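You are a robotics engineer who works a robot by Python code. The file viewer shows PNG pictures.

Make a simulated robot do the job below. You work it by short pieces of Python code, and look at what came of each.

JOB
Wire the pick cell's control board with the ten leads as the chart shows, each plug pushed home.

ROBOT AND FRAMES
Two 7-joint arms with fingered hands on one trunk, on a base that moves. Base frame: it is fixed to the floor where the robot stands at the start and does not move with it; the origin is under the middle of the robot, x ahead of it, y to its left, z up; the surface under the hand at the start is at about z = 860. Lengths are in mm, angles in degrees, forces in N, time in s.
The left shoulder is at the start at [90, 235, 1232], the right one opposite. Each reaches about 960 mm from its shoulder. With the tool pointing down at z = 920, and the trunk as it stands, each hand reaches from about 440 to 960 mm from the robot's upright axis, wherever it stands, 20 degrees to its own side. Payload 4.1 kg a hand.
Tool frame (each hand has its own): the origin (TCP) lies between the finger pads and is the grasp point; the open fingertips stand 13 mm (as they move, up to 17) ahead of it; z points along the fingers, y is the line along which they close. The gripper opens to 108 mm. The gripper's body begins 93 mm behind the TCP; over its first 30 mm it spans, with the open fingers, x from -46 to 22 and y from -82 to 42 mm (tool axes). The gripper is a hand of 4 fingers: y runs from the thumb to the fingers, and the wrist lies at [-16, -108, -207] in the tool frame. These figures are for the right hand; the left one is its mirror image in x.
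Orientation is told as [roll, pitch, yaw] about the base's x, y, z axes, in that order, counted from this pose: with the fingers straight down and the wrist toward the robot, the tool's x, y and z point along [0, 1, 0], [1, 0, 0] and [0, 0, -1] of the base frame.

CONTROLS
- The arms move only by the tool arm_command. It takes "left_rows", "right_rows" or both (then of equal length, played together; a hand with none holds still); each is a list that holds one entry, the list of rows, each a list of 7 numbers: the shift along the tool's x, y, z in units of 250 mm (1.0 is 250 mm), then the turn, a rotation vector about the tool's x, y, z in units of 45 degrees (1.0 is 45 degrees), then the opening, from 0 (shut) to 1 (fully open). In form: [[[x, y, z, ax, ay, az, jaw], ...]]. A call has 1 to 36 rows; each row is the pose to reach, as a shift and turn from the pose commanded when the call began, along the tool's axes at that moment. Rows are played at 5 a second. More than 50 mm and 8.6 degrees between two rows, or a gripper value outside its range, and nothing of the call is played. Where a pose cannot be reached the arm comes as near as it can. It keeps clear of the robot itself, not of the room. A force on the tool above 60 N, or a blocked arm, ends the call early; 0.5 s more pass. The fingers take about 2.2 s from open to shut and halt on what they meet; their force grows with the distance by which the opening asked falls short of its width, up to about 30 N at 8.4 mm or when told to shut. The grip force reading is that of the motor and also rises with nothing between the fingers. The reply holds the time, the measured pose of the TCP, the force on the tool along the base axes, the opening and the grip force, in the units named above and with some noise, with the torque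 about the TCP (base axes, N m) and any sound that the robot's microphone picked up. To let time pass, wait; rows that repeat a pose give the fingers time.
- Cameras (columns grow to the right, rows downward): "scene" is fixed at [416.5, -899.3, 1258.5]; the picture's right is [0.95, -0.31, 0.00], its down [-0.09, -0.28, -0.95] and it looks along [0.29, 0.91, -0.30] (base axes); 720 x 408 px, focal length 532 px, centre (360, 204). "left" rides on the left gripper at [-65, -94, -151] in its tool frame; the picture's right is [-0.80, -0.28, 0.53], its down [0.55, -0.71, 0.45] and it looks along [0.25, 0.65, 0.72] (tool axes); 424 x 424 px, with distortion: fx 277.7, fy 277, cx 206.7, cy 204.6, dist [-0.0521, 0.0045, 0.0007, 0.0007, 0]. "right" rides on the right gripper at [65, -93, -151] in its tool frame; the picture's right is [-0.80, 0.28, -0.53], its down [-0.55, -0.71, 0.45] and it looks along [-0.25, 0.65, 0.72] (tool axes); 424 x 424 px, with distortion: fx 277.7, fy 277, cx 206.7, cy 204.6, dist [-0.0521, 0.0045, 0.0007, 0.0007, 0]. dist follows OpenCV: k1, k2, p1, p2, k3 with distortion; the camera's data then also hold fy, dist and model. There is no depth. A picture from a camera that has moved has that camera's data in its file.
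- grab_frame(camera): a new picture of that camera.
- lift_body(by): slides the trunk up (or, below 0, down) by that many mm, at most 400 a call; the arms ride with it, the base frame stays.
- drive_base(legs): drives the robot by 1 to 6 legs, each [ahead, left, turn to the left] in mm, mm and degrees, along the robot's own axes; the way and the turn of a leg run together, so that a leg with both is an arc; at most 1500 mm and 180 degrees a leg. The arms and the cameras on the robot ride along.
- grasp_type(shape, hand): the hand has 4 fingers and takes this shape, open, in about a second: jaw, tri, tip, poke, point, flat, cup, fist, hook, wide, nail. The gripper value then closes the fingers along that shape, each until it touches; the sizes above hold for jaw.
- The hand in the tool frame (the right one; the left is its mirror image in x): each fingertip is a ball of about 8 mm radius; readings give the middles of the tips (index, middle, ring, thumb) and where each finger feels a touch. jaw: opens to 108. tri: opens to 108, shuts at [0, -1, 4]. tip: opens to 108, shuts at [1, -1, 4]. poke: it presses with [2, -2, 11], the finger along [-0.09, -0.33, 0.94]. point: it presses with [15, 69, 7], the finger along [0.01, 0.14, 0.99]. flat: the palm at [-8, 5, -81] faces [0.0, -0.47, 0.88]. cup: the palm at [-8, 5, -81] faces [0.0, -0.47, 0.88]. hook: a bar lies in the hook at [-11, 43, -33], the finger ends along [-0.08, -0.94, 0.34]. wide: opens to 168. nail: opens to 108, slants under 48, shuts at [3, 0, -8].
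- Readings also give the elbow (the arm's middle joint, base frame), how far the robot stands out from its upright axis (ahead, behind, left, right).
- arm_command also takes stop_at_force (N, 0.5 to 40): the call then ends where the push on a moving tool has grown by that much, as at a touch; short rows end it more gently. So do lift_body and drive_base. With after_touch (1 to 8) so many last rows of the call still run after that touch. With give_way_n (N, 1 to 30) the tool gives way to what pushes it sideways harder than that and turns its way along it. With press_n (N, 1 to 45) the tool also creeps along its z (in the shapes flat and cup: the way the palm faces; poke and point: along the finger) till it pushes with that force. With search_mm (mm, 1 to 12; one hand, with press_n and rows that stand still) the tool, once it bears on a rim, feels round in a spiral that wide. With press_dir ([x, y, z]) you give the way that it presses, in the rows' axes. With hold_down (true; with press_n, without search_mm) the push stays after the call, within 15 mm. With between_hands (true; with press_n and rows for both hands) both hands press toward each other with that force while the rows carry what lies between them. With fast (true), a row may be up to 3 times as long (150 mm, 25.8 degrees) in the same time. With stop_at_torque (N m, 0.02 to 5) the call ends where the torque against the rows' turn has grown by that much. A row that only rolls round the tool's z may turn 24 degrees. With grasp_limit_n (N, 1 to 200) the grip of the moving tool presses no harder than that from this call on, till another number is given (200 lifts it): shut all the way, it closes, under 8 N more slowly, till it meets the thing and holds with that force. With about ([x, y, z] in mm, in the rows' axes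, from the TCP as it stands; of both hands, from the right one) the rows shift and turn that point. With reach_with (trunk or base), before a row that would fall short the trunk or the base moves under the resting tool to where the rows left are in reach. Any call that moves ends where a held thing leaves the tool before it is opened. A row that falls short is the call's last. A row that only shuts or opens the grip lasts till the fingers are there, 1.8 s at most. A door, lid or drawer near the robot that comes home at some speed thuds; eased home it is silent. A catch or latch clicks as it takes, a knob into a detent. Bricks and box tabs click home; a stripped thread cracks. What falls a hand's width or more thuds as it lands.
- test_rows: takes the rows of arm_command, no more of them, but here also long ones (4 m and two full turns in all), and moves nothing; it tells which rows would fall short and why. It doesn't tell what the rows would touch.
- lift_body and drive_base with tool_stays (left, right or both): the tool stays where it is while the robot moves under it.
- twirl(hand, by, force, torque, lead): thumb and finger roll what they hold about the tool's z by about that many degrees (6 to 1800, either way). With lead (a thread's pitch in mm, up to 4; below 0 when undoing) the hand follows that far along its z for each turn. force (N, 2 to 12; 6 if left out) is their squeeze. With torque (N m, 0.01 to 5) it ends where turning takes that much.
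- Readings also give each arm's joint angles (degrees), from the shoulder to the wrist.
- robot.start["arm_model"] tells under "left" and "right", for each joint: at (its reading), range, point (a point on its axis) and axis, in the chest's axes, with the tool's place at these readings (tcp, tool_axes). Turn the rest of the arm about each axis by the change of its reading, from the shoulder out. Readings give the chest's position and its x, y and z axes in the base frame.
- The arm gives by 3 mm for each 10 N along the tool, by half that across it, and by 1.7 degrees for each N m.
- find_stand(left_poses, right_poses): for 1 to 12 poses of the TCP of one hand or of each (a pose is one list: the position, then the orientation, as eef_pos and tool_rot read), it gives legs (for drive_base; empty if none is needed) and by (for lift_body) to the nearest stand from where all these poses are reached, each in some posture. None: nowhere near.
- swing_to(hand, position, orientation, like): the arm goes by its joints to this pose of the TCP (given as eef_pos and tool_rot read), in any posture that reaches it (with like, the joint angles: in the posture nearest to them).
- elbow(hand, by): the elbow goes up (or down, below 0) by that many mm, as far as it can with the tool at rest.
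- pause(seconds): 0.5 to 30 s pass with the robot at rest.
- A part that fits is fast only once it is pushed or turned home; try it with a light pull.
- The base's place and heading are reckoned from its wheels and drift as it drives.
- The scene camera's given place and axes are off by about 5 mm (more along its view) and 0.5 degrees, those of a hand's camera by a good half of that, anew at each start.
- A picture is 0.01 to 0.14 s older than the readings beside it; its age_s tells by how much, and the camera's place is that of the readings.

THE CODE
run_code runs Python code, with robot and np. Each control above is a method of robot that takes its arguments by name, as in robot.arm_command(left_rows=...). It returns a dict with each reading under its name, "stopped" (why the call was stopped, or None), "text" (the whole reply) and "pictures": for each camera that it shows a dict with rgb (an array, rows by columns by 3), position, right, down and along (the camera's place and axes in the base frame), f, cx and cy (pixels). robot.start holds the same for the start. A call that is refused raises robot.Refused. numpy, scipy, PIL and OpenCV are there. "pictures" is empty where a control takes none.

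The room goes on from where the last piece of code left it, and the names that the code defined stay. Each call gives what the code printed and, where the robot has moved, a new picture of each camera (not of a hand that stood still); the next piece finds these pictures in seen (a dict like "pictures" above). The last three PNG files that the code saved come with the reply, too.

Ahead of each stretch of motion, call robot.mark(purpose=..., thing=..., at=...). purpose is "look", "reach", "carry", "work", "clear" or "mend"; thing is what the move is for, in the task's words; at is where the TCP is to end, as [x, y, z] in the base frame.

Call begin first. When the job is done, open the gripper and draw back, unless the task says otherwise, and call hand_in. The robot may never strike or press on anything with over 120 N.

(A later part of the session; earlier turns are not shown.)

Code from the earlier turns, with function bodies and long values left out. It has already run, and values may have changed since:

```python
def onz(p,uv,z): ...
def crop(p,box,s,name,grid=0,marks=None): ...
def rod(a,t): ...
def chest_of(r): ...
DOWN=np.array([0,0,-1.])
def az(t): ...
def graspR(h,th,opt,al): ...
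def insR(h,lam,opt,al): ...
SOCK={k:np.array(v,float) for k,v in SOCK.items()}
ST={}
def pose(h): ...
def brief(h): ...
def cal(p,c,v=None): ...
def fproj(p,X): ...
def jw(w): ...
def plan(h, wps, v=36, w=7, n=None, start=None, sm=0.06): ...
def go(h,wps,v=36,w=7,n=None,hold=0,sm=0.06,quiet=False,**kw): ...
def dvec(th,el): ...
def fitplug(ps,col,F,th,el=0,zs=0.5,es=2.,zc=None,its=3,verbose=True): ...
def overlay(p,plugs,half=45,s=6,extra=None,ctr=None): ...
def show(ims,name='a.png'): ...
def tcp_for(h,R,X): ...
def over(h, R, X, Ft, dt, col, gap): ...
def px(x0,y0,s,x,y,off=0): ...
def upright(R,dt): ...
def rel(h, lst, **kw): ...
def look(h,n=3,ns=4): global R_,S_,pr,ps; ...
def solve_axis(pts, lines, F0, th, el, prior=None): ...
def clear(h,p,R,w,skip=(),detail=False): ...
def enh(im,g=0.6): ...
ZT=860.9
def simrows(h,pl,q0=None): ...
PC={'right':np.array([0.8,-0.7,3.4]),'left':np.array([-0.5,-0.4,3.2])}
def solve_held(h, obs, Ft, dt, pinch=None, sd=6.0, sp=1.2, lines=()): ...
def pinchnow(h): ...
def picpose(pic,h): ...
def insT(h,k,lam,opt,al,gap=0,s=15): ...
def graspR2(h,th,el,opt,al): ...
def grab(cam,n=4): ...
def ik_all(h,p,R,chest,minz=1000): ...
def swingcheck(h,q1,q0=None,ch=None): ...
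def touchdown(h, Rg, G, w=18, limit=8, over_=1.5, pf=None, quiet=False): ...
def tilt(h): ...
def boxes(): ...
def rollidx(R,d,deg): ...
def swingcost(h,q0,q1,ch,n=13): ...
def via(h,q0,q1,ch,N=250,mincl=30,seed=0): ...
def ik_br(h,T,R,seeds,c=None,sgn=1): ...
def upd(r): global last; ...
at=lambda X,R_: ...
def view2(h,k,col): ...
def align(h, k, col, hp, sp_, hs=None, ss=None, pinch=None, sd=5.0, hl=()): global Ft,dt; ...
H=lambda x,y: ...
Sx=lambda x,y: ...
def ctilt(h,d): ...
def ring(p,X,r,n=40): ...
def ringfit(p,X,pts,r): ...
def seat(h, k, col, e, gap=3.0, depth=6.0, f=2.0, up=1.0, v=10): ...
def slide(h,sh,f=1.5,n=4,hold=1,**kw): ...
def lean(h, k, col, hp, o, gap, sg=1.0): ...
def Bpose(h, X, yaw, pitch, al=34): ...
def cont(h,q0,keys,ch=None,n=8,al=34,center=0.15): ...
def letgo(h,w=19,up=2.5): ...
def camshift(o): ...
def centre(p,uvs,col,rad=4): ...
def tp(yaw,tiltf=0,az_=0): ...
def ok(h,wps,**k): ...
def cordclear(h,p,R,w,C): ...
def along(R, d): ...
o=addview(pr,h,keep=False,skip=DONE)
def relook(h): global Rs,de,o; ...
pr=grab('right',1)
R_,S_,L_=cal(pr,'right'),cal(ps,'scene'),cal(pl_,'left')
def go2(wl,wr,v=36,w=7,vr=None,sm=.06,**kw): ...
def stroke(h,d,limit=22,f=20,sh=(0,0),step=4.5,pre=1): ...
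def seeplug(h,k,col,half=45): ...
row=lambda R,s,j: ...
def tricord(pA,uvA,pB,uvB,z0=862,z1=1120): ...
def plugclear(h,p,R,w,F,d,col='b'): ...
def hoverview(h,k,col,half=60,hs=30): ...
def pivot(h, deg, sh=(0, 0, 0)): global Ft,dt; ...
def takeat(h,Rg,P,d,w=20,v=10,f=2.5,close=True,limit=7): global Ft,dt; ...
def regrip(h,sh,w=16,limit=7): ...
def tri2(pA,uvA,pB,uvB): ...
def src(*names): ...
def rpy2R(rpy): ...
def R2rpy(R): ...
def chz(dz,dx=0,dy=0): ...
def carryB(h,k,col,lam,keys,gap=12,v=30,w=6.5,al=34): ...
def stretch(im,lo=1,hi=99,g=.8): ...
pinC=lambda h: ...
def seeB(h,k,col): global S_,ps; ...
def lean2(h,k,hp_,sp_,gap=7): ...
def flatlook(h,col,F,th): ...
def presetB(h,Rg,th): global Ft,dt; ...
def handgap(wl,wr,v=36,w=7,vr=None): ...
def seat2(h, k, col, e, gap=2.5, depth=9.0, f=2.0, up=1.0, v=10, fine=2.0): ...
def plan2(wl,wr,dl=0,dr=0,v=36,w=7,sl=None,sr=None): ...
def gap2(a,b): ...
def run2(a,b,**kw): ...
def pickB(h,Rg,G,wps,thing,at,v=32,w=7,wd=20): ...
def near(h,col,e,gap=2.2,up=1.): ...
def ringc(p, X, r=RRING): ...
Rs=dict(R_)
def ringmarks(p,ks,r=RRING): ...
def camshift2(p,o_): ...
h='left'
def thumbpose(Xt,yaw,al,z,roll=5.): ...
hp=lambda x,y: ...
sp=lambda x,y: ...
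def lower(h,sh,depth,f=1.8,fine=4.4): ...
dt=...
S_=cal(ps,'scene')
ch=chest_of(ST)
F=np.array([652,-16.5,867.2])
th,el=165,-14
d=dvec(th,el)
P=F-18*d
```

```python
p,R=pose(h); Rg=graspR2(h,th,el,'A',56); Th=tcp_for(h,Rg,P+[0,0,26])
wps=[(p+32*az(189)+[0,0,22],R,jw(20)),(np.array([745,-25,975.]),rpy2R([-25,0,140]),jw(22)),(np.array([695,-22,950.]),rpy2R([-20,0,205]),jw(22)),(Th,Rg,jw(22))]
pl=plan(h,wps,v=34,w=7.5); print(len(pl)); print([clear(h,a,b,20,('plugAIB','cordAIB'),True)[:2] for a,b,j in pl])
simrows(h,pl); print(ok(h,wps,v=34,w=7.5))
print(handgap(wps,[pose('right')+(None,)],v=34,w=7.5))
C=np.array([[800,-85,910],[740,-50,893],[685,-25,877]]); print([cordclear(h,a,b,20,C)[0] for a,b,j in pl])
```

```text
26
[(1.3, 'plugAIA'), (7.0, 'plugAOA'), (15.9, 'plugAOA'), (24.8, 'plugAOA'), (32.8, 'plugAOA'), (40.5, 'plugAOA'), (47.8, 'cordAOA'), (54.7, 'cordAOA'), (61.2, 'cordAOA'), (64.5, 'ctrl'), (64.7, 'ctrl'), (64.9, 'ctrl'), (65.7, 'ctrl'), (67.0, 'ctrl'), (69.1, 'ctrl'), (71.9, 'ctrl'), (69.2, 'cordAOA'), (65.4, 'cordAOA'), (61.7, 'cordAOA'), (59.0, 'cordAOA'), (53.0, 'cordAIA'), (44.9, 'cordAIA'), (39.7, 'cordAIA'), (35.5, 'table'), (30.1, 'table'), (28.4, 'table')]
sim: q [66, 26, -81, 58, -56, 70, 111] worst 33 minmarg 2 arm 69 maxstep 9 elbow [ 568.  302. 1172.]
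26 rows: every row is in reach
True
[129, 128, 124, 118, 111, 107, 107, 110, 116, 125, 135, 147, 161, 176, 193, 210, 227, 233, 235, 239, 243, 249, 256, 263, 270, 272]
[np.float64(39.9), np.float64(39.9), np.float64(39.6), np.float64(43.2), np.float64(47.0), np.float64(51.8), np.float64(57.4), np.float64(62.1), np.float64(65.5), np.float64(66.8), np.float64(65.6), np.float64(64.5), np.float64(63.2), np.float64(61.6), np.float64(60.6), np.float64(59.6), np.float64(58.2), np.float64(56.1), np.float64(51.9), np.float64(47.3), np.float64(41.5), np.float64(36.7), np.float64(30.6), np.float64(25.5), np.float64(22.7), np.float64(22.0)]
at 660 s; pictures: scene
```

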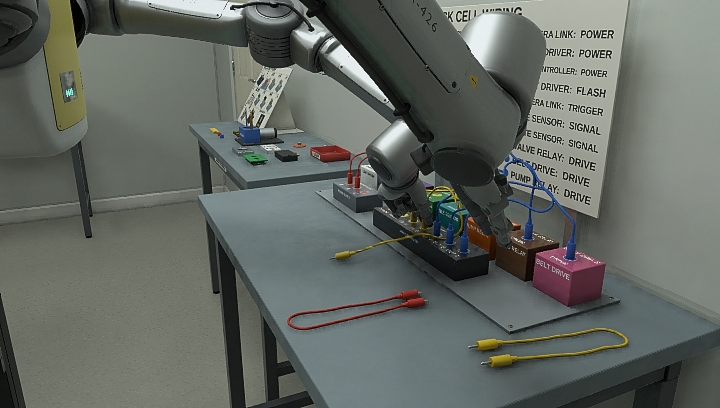

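```python
robot.mark(purpose='clear',thing='yellow plug in ARM CONTROLLER: IN B',at=[float(x) for x in wps[0][0]])
letgo(h,17,up=4.5)
robot.mark(purpose='reach',thing="yellow lead's other plug",at=[float(x) for x in Th])
go(h,wps,v=34,w=7.5)
look(h,4,8)
show([enh(overlay(R_,[(F,d,'y')],half=60,s=7)),enh(overlay(S_,[(F,d,'y')],half=30,s=14))])
```

```text
released [-0.1, 0.1, 0.1] None
t 666.7 left pos [668.2, -21.1, 900.0] rot [-20.0, 0.5, -104.9] F [0.4, -0.1, 0.6] T [0.02, 0.01, 0.03] open 17.0 grip 0.1 q [74.6, 27.8, -99.3, 62.7, -39.2, 60.4, 106.3] tips [0.3, 17.7, 5.3] [1.7, -18.5, 3.1] stopped None
   >> left joints allow a turn about the tool's z of: [50.0, -70.0]
   err [-2.1  0.7 -0.4] ang 0.5
at 667 s; pictures: scene, left, a.png
```

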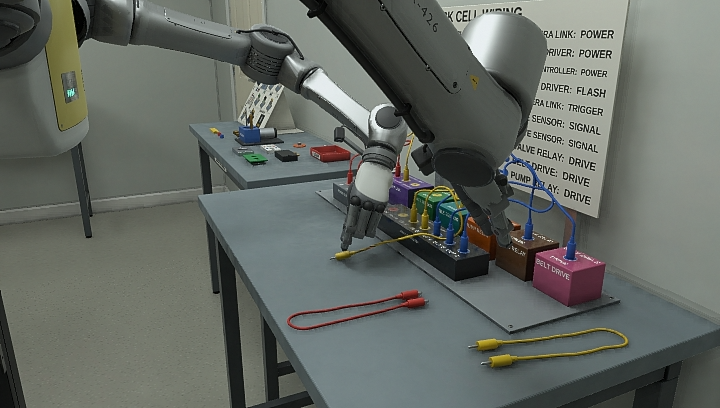

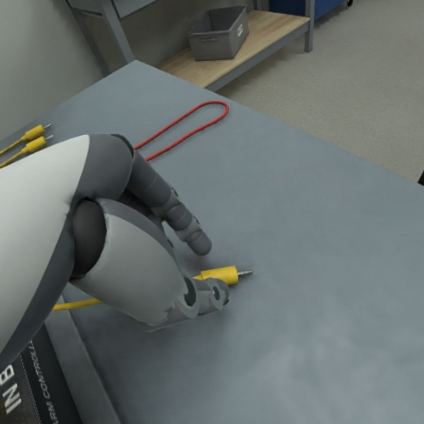

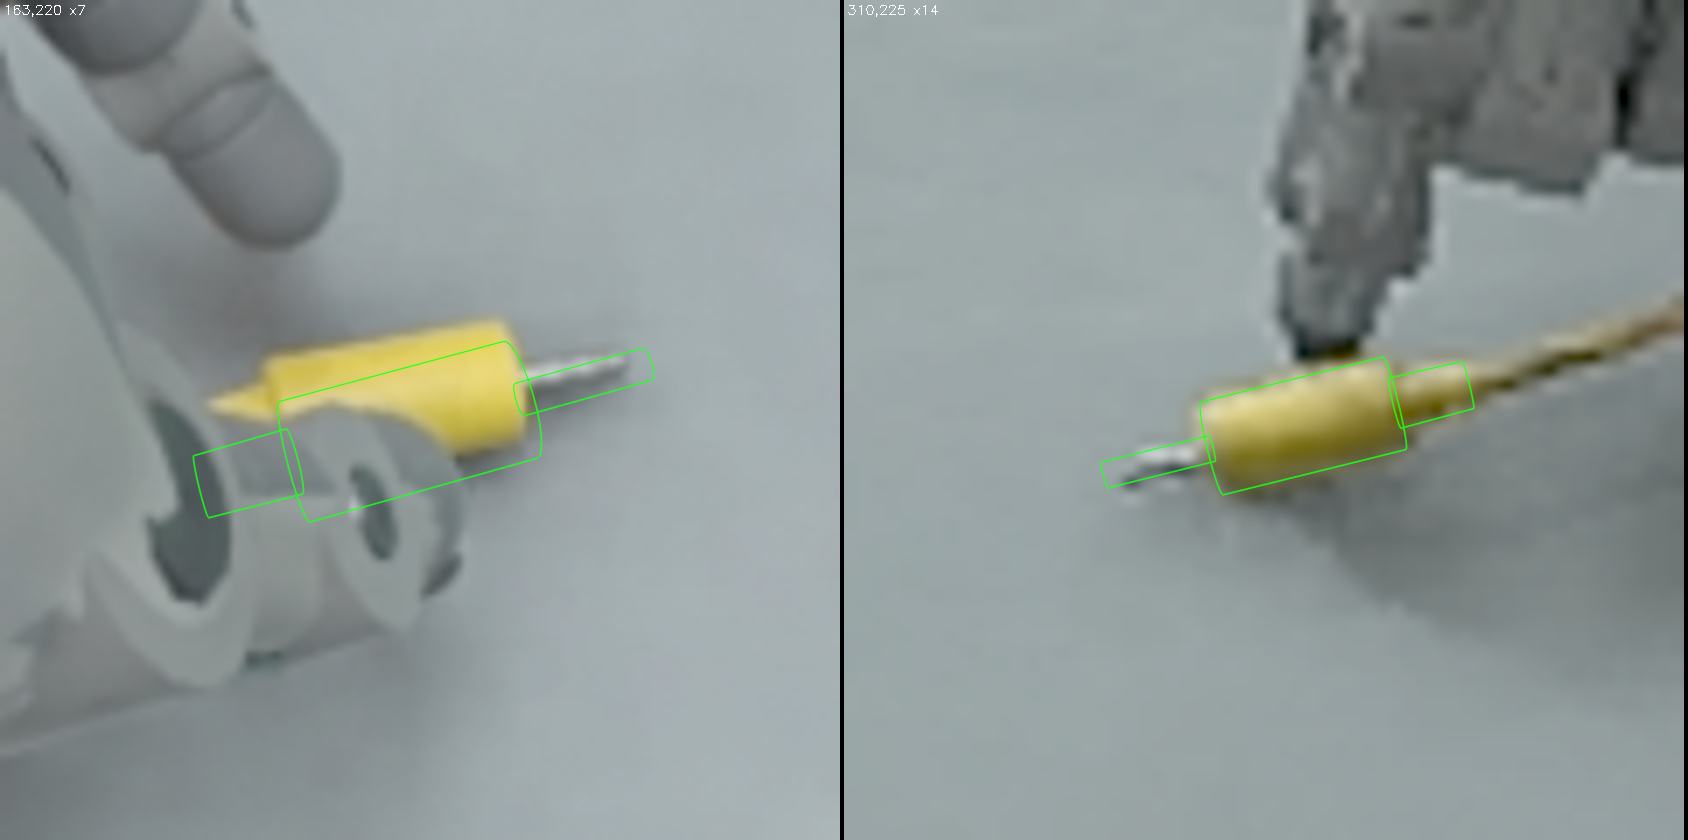

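```python
hp_=lambda x,y:px(163,220,7,x,y); sp__=lambda x,y:px(310,225,14,x,y,844)
F,th,el=solve_axis([(R_,14.7,hp_(632,365),.6),(R_,0,hp_(515,380),.4),(R_,-25,hp_(275,416),.5),(S_,14.7,sp__(1115,483),.5),(S_,0,sp__(1205,450),.3),(S_,-25,sp__(1398,405),.3)],[],F,th,el,prior=lambda F,d:[(F[2]-ZT-6.3)/1.])
d=dvec(th,el); print(F-18*d, F+14.7*d)
show([enh(overlay(R_,[(F,d,'y')],half=60,s=7)),enh(overlay(S_,[(F,d,'y')],half=30,s=14))])
```

```text
F [651.7 -18.6 867.5] th,el [159.1 -17.3] sd [0.2 0.2 0.3 0.9 1.2] res [ 1.8 -0.7 -2.   0.6  1.3 -0.2 -0.9 -0.5  2.1  0.5 -1.1 -0.1  0.3]
[667.8 -24.8 872.9] [638.6 -13.6 863.2]
at 667 s; pictures: a.png
```

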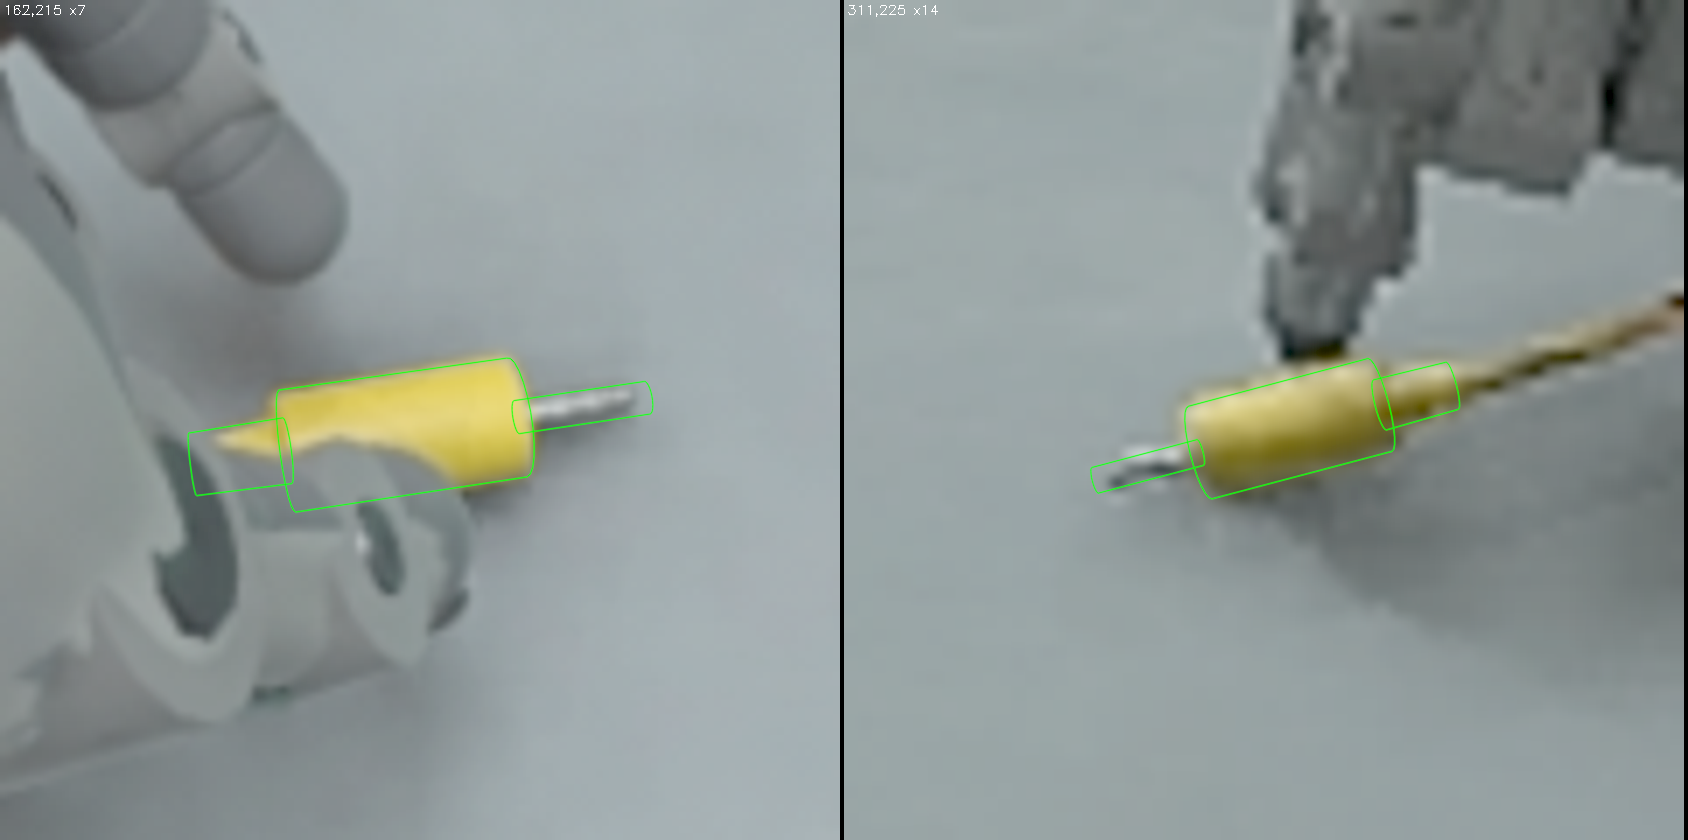

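```python
de=np.zeros(3); P=F-17*d; Rg=graspR2(h,th,el,'A',56); print(clear(h,tcp_for(h,Rg,P),Rg,20,detail=True))
robot.mark(purpose='reach',thing="yellow lead's other plug",at=[float(x) for x in tcp_for(h,Rg,P)])
takeat(h,Rg,P,d,w=22,v=12,close=False)
look(h,3,6); p,R=picpose(pr,h); c=np.array(ST[h+'_fingertips']); print('tips mid - P',p+R@(c[0]+c[3])/2-P, PC[h],c[0],c[3])
show([enh(overlay(R_,[(F,d,'y')],half=60,s=7)),enh(overlay(S_,[(F,d,'y')],half=30,s=14))])
```

```text
(3.4, 'table', [-1.0, -18.0, 2.0])
rel T [-1.2 -0.6 -0.5] [0.3, 0.2, 0.1]  None
tips mid - P [-0.3  0.6 -2.7] [-0.5 -0.4  3.2] [ 0.3 17.7  5.3] [  1.7 -18.5   3.1]
at 668 s; pictures: scene, left, a.png
```

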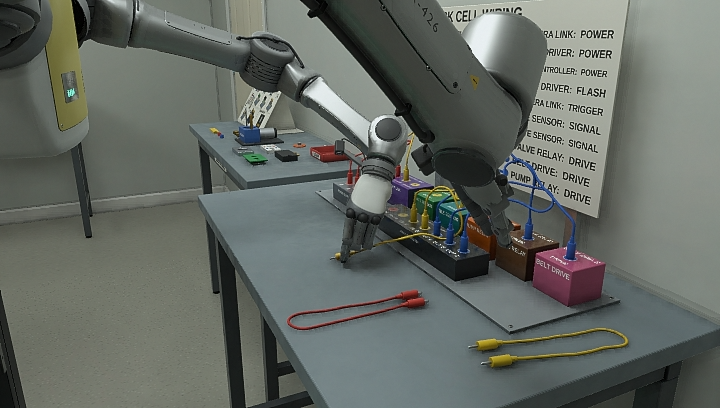

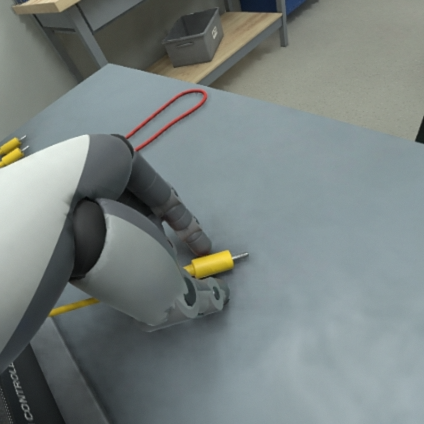

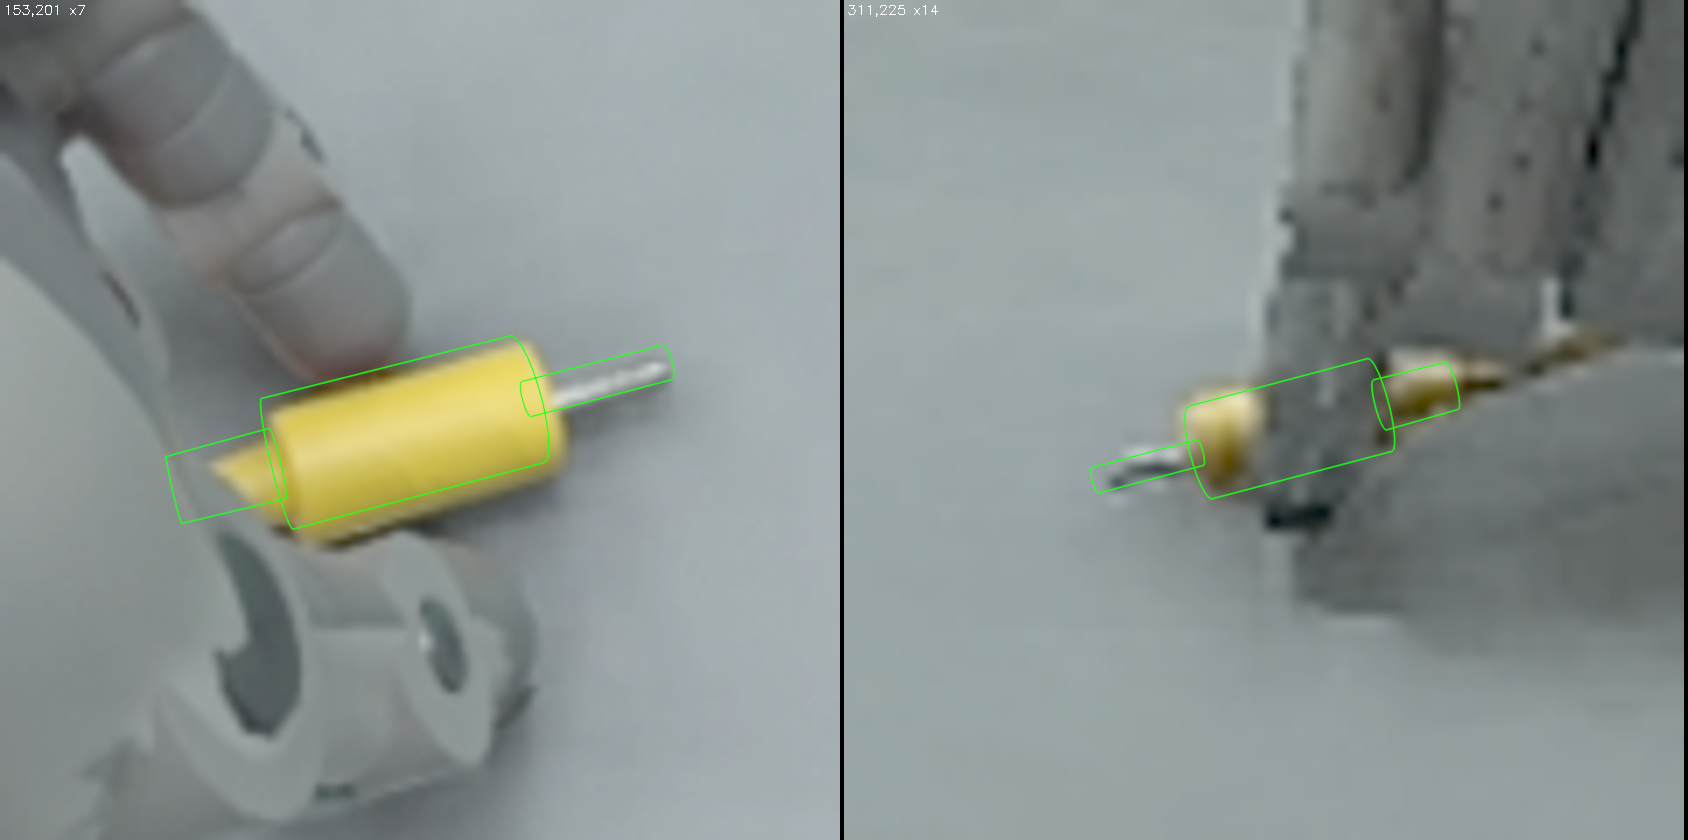

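```python
rel(h,[([0,0,0],0.)]*2,grasp_limit_n=8); brief(h); ctilt(h,dt)
look(h,3,6); p,R=picpose(pr,h); Ft=R.T@(F-p); print(Ft,dt)
show([enh(overlay(R_,[(F,d,'y')],half=60,s=7)),enh(overlay(S_,[(F,d,'y')],half=30,s=14))])
```

```text
t 669.8 left pos [667.5, -22.4, 876.0] rot [-16.6, -0.3, -111.0] F [0.3, -0.4, 0.2] T [-0.03, 0.0, 0.0] open 7.5 grip 7.9 q [73.0, 25.7, -99.3, 59.6, -40.6, 61.6, 98.8] tips [-2.3, 11.9, 4.2] [0.1, -11.6, 2.5] stopped None
   >> left_touch: [[-0.8, 7.4, 6.0], -, -, [-0.4, -7.0, 4.3]]
   >> left joints allow a turn about the tool's z of: [50.0, -70.0]
tilt idx 27 thumb 15 mean 21 | axial -0.2 1.4 | touch dist 14.5 tips 23.7
[-13.8   0.4  11.3] [-0.8  0.   0.6]
at 670 s; pictures: scene, left, a.png
```

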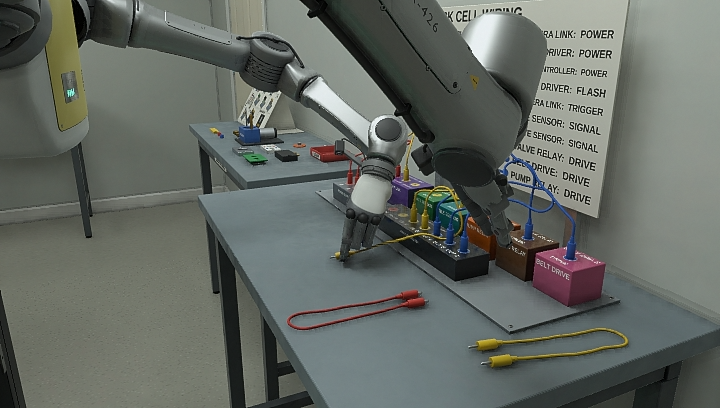

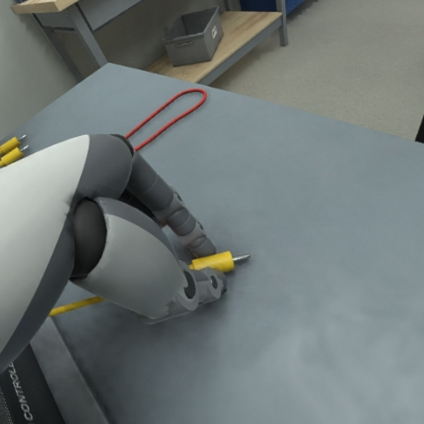

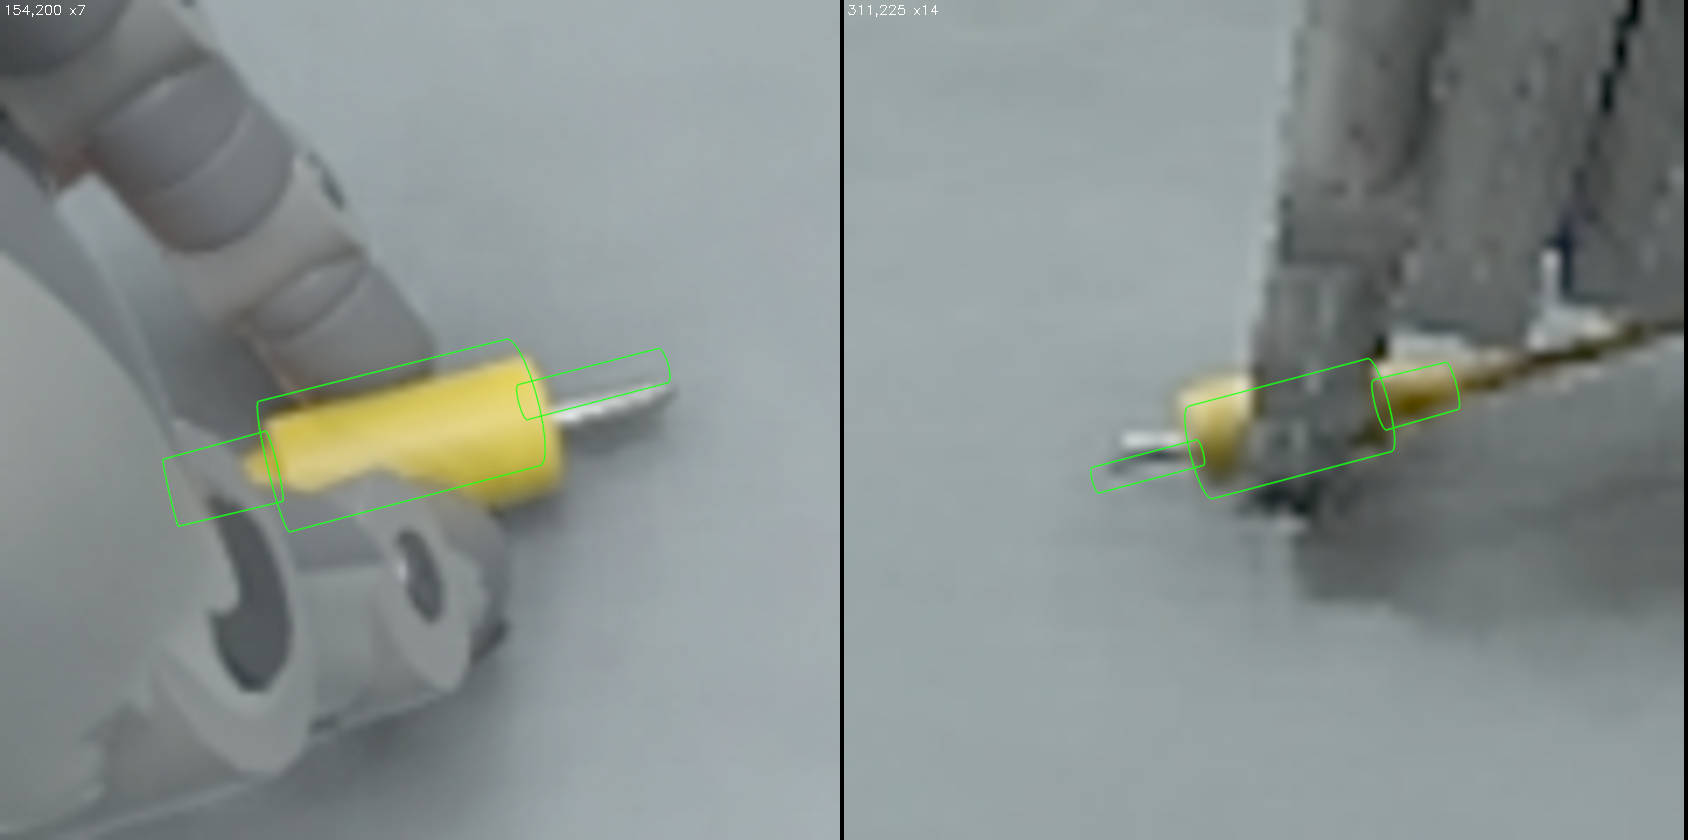

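```python
r=robot.grab_frame(camera='scene'); print([k_ for k_ in r.keys()])
hp_=lambda x,y:px(154,200,7,x,y); sp__=lambda x,y:px(311,225,14,x,y,844)
F2,th2,el2=solve_axis([(R_,14.7,hp_(675,391),.6),(R_,0,hp_(538,423),.4),(R_,-25,hp_(275,488),.6),(S_,14.7,sp__(1103,462),.6),(S_,0,sp__(1190,437),.3),(S_,-35,sp__(1455,388),.6)],[],F,th,el)
d2=dvec(th2,el2); c=np.array(ST[h+'_fingertips']); m=p+R@(c[0]+c[3])/2; v=m-F2; print('s',v@d2,'off',v-(v@d2)*d2)
```

```text
['stopped', 'text', 'taken', 'pictures']
F [652.5 -15.5 868.2] th,el [156.7 -14.9] sd [0.2 0.3 0.4 1.1 1.5] res [ 1.2 -0.6 -1.1  0.4  1.4 -0.5 -1.1 -0.3  2.3  0.2 -0.3 -0.4]
s -15.205495780851926 off [-0.7 -2.2 -0.7]
at 670 s; pictures: none, as the robot has not moved
```

```python
uu=DOWN-(DOWN@d)*d; uu/=np.linalg.norm(uu)
regrip(h,2.4*uu,w=17,limit=8)
look(h,3,6); p,R=picpose(pr,h)
show([enh(overlay(R_,[(F,d,'y')],half=60,s=7)),enh(overlay(S_,[(F,d,'y')],half=30,s=14))])
```

```text
t 672.1 left pos [668.4, -23.9, 873.7] rot [-16.6, -0.3, -111.0] F [-0.8, 0.4, 0.4] T [0.01, -0.03, -0.01] open 7.9 grip 3.7 q [72.8, 25.4, -99.4, 59.2, -40.6, 61.6, 98.7] tips [-1.4, 10.9, 4.8] [0.5, -12.8, 2.7] stopped None
   >> left_touch: [[-1.1, 6.1, 4.4], -, -, [-0.2, -8.3, 4.2]]
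   >> left joints allow a turn about the tool's z of: [50.0, -70.0]
tilt idx -2 thumb 11 mean 4 | axial -0.5 1.4 | touch dist 14.4 tips 23.9
at 672 s; pictures: scene, a.png
```

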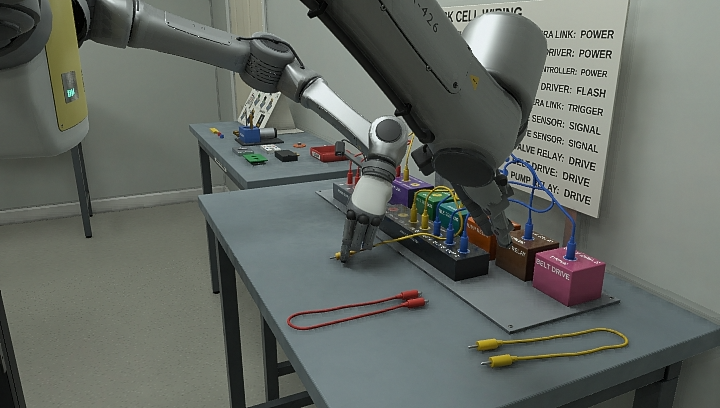

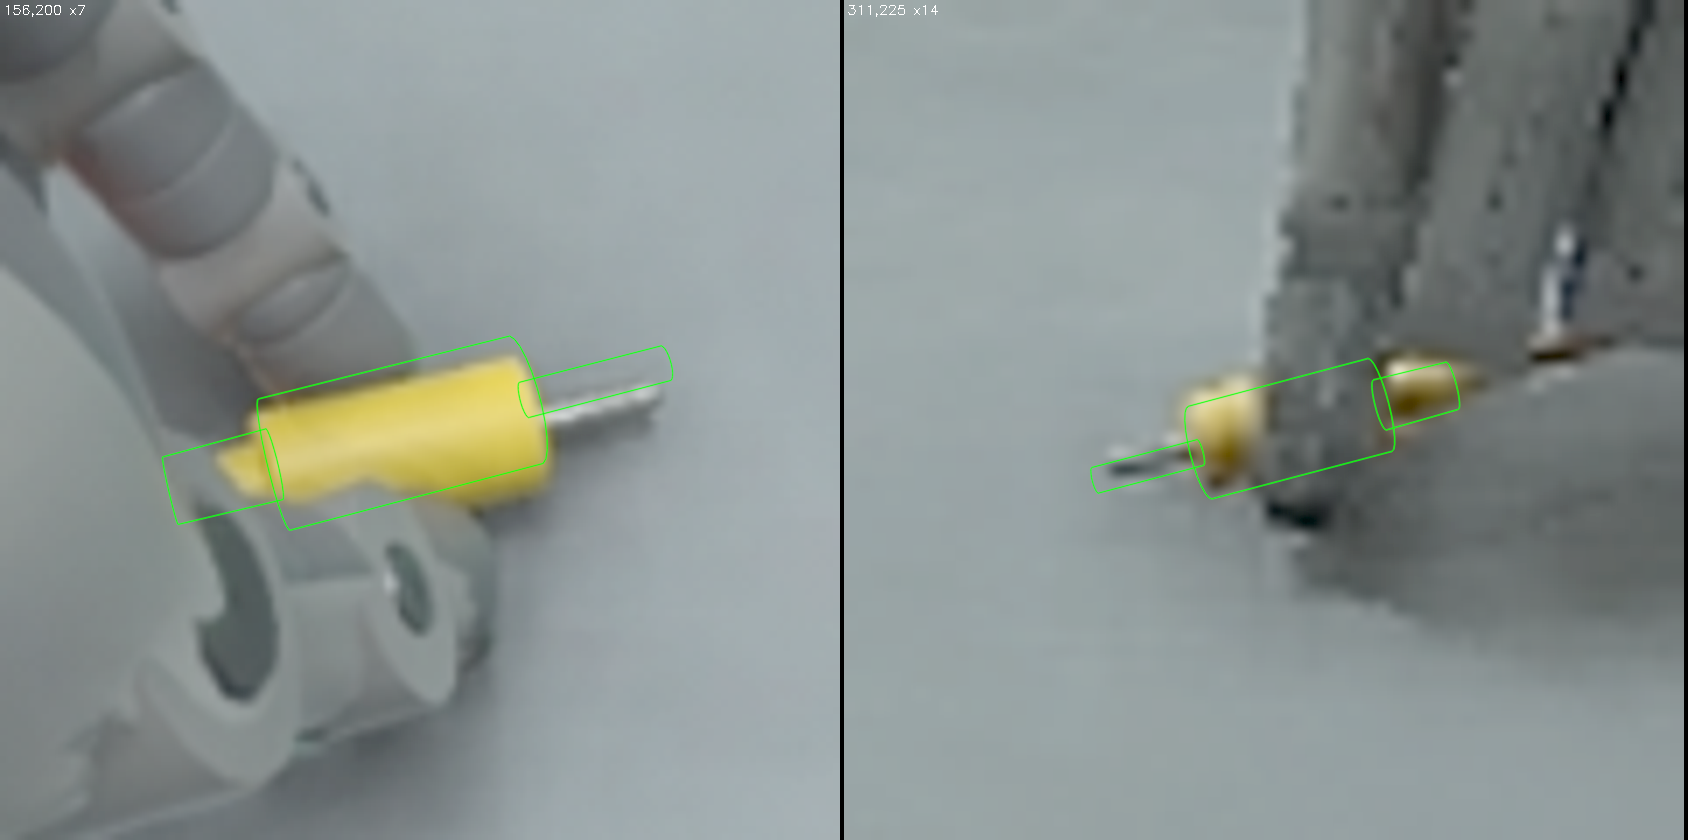

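```python
hp_=lambda x,y:px(156,200,7,x,y); PP=picpose(pr,h)
Ft=PP[1].T@(F-PP[0]); 
Ft,dt=solve_held(h,[(R_,PP,14.7,hp_(662,393),.6),(R_,PP,0,hp_(527,425),.4),(R_,PP,-25,hp_(262,482),.6)],Ft,dt,pinch=pinchnow(h))
def Apose(h,X,yaw,pitch,al=56):
    R=graspR(h,yaw,'A',al); R=rod(np.cross([0,0,1.],az(yaw)),np.radians(pitch))@R
    return tcp_for(h,R,X),R
k='GS'; col='y'; lam=172
Ri=upright(insR(h,lam,'A',56),dt); Ti=over(h,Ri,SOCK[k],Ft,dt,col,12)
p,R=pose(h)
wps=[(p+[0,0,18],R,0.)]+[Apose(h,X,y,pt)+(0.,) for X,y,pt in [((715,-45,975),160,35),((775,-25,1050),164,60),((850,70,1040),170,82),((905,108,990),172,90)]]+[(Ti,Ri,0.)]
pl=plan(h,wps,v=30,w=6.5); print(len(pl)); print([clear(h,a,b,12,(),True)[:2] for a,b,j in pl])
simrows(h,pl); print(ok(h,wps,v=30,w=6.5)); print(handgap(wps,[pose('right')+(None,)],v=30,w=6.5)); print(R2rpy(Ri),Ti)
```

```text
F [-13.9  -2.1  12.1] d [-83.9  -5.   54.2] dang [1.2 2.9] sd [0.4 0.6 1.  3.  1.8] res [ 1.   0.  -1.8  0.1  1.7 -0.1  0.2  0.5  0.3 -0.3  0.2  0.1 -0.5  0.1]
18
[(8.2, 'table'), (28.0, 'table'), (53.5, 'table'), (78.0, 'table'), (82.2, 'cordAIB'), (81.5, 'cordAIB'), (71.3, 'cordAIB'), (64.3, 'cordAIB'), (59.7, 'cordAIA'), (52.5, 'cordAIA'), (47.0, 'cordAIA'), (43.7, 'cordAIA'), (43.6, 'cordAIA'), (45.4, 'cordAIA'), (43.2, 'cordAIA'), (46.2, 'cordAIA'), (38.4, 'G'), (32.7, 'G')]
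sim: q [49, 43, -60, 70, -56, 19, 51] worst 0 minmarg 48 arm 54 maxstep 10 elbow [ 493.  435. 1132.]
18 rows: every row is in reach
True
[272, 263, 254, 248, 246, 250, 257, 263, 273, 291, 313, 337, 360, 381, 399, 415, 427, 431]
[ 57.2  -2.9 -98. ] [912.7 111.5 971.7]
at 672 s; pictures: scene
```

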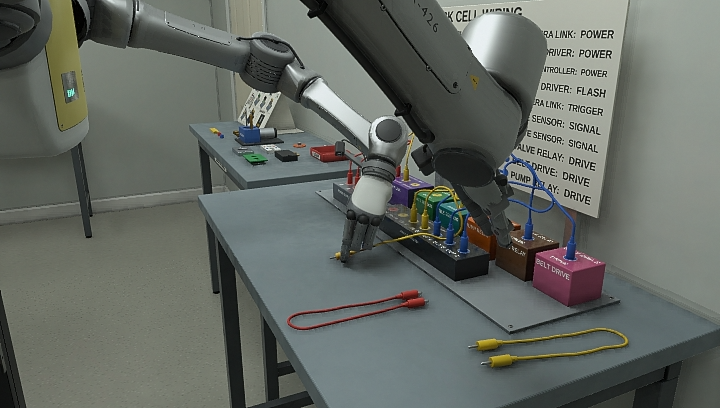

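```python
robot.mark(purpose='carry',thing='yellow plug to GATE SENSOR: SIGNAL',at=[float(x) for x in Ti])
go(h,wps,v=26,w=5.5); ctilt(h,dt)
hoverview(h,k,col)
```

```text
t 677.2 left pos [915.6, 113.3, 971.7] rot [57.1, -2.9, -98.1] F [1.2, 0.2, -0.5] T [0.0, -0.04, 0.0] open 8.9 grip 3.5 q [49.1, 43.2, -60.0, 70.7, -55.4, 18.7, 50.8] tips [-1.6, 12.0, 4.8] [0.5, -12.8, 2.7] stopped None
   >> left_touch: [[-0.7, 6.7, 4.7], -, -, [-1.3, -6.4, 3.8]]
   >> left joints allow a turn about the tool's z of: [240.0, -80.0]
   err [2.9 1.8 0. ] ang 0.1
tilt idx 4 thumb -0 mean 2 | axial -0.5 1.8 | touch dist 13.1 tips 25.0
left AP(0.0,-3.9|0.06) AT(0.1,-4.7|0.05) GS(1.8,-4.2|0.15)
de [ 0.5  2.4 -1.1]
tip-sock [ 0.7  0.6 12.4]
at 680 s; pictures: scene, left, a.png
```

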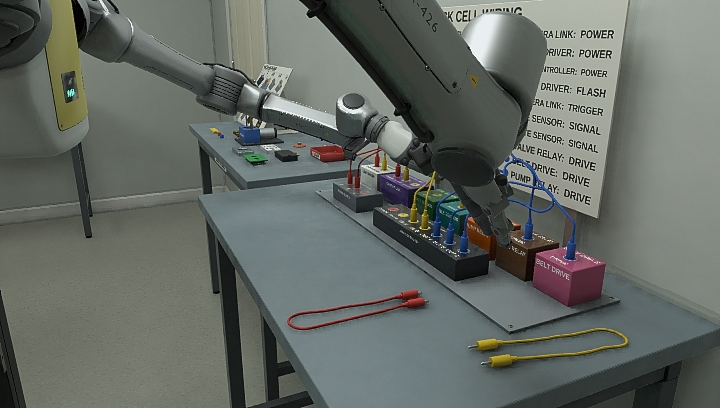

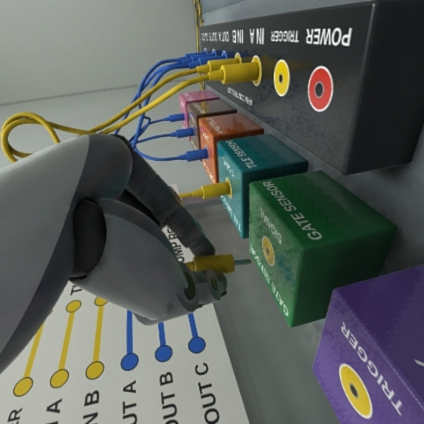

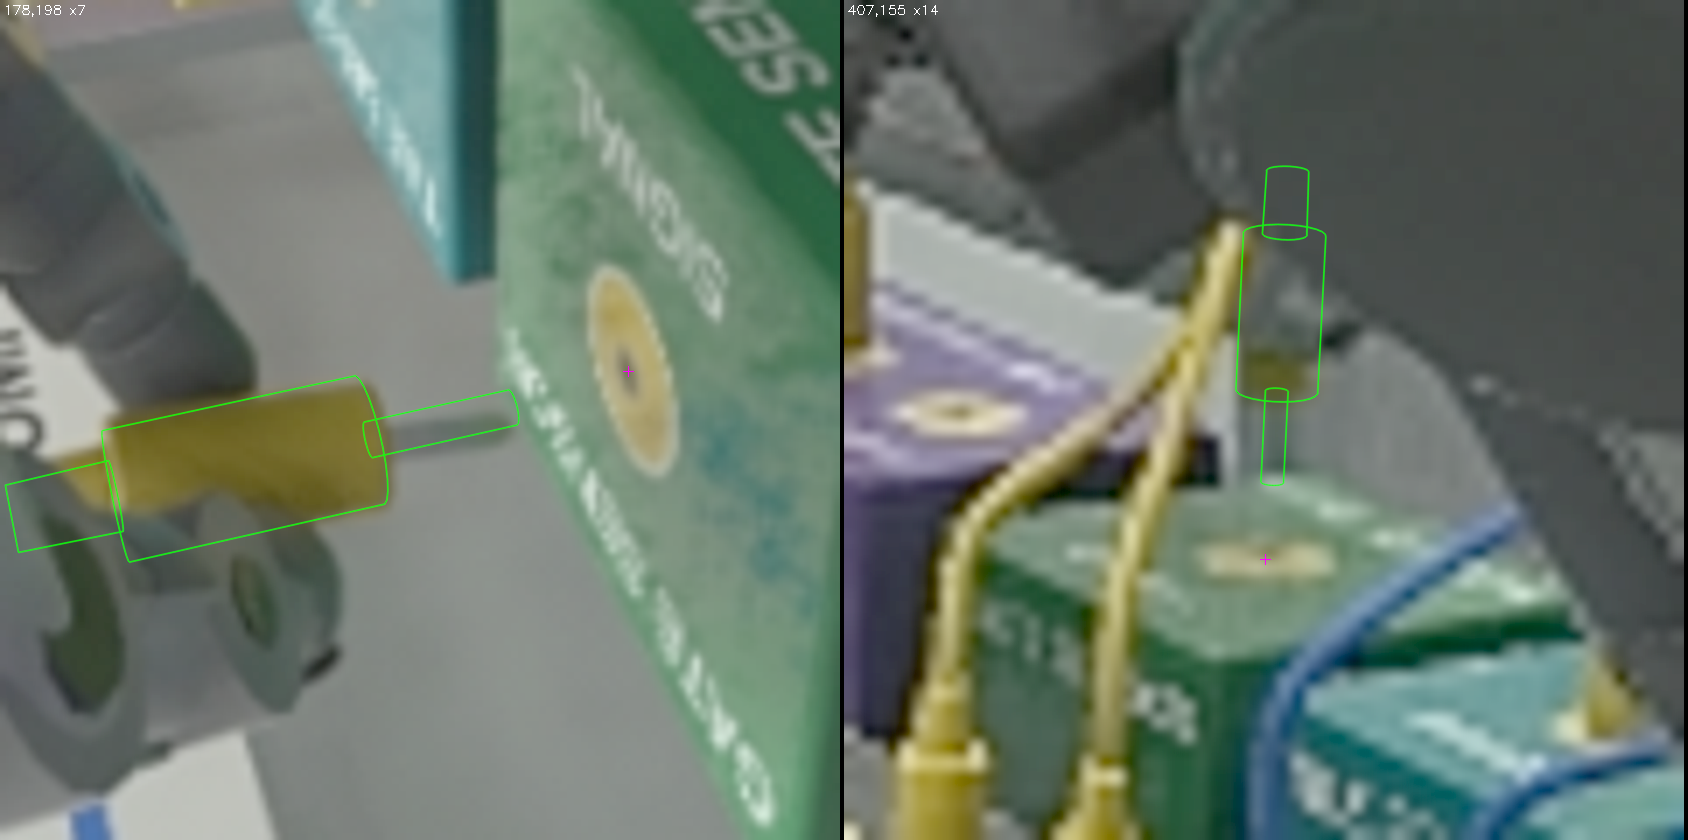

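```python
ps=grab('scene',14); S_=cal(ps,'scene')
show([stretch(crop(R_,(225,230,285,280),14,'c.png'),1,99),stretch(crop(S_,(425,172,451,200),25,'c.png'),1,92)])
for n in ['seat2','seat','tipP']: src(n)
```

```text
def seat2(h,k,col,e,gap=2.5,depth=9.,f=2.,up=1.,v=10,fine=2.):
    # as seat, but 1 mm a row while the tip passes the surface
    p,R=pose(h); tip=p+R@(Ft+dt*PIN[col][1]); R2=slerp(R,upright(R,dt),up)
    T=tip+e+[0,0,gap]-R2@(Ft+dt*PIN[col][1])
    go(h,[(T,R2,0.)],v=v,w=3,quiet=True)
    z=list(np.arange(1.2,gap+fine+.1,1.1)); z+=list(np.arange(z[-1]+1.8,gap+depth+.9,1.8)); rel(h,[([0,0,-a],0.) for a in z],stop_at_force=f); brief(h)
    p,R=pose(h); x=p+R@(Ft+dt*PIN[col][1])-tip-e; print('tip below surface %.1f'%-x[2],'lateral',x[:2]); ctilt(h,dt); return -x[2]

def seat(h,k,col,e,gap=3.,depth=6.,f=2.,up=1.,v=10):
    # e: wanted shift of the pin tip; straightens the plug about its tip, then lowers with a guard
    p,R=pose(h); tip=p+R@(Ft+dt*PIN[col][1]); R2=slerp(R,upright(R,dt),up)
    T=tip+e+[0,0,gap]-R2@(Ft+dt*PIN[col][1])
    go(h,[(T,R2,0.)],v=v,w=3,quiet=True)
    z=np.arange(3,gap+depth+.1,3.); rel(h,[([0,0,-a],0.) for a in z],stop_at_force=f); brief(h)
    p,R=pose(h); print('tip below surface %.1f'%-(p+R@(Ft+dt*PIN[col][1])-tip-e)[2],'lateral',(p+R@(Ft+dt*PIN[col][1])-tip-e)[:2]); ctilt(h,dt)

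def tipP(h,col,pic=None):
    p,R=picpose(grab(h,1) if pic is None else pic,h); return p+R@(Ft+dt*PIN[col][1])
at 688 s; pictures: c.png, a.png
```

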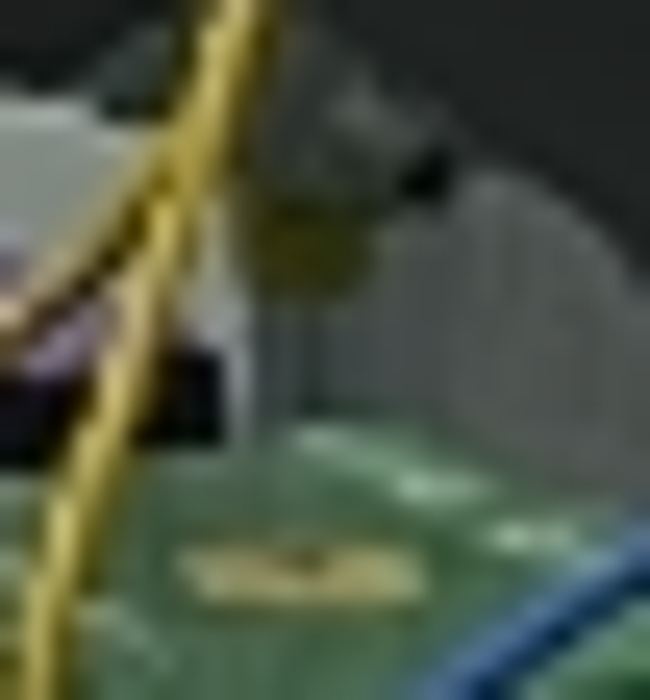

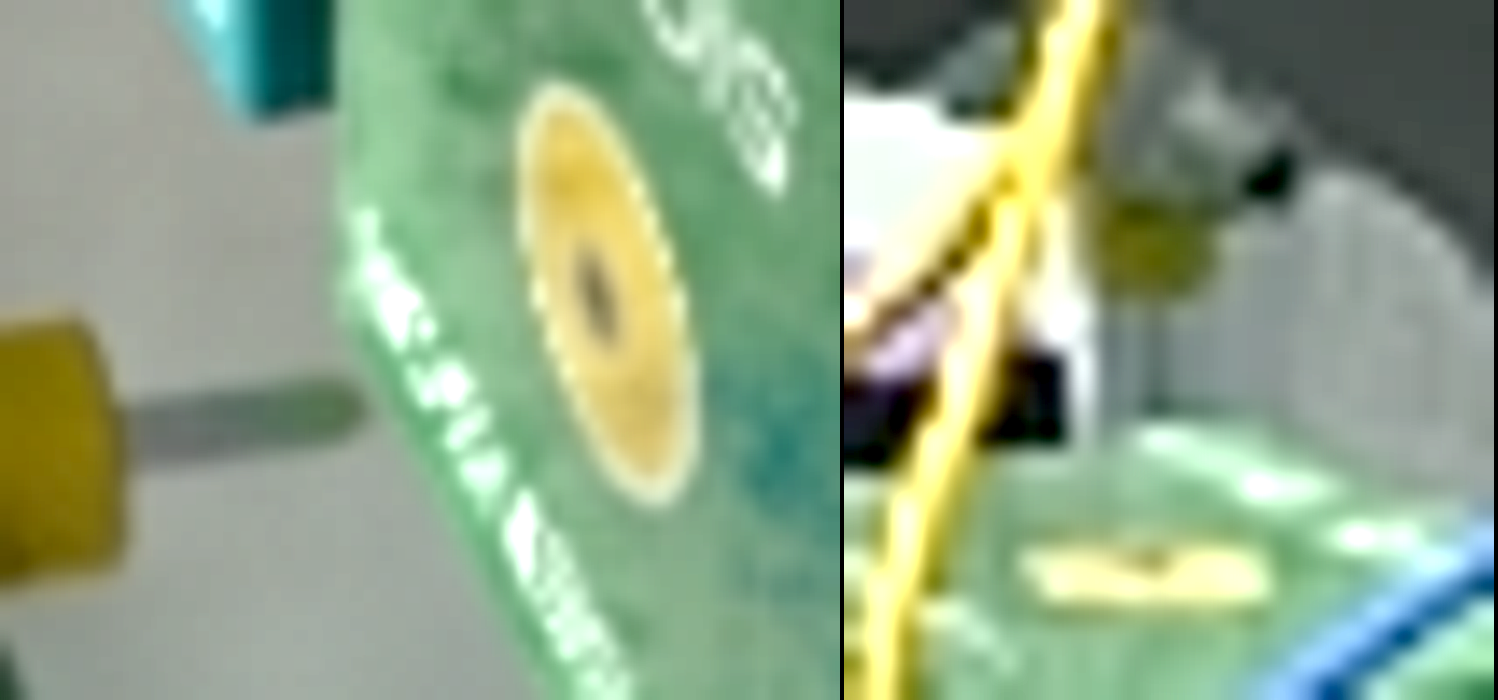

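```python
hp_=lambda x,y:px(225,230,14,x,y); sp__=lambda x,y:px(425,172,25,x,y,844)
e=align(h,k,col,[(14.7,hp_(370,406),.4),(0,hp_(99,441),.35),(-25,px(178,198,7,116,484),.6)],[(0,sp__(1157,287),.35),(9,sp__(1158,385),np.array([.3,3]))],hs=[(SOCK[a],o[a]) for a in o],ss=sp__(1148,570))
print(Ft,dt)
```

```text
e [ -2.4  -2.9 -12.1] sd [0.5 0.5 0.3] dir [  4.3   5.9 -99.7] delta [ 0.5  2.4 -1.1] maxres 2.3
[-14.1  -2.8  12.6] [-0.8 -0.1  0.6]
at 688 s; pictures: none, as the robot has not moved
```

```python
robot.mark(purpose='work',thing='yellow plug into GATE SENSOR: SIGNAL',at=[912.,110.,945.])
near(h,col,e,gap=2.8)
relook(h); ps=grab('scene',10); S_=cal(ps,'scene'); u_=fproj(Rs,SOCK[k])[0].astype(int); print(u_-[42,25])
show([stretch(crop(R_,(u_[0]-42,u_[1]-25,u_[0]+18,u_[1]+25),14,'c.png'),1,99),stretch(crop(S_,(425,172,451,200),25,'c.png'),1,92)])
```

```text
tilt idx -24 thumb -17 mean -20 | axial 0.5 1.5 | touch dist 12.2 tips 24.4
left AP(1.1,-4.1|0.06) AT(1.2,-5.0|0.06)
de [-0.1  1.2 -1.8]
[213 235]
at 691 s; pictures: scene, left, c.png, a.png
```

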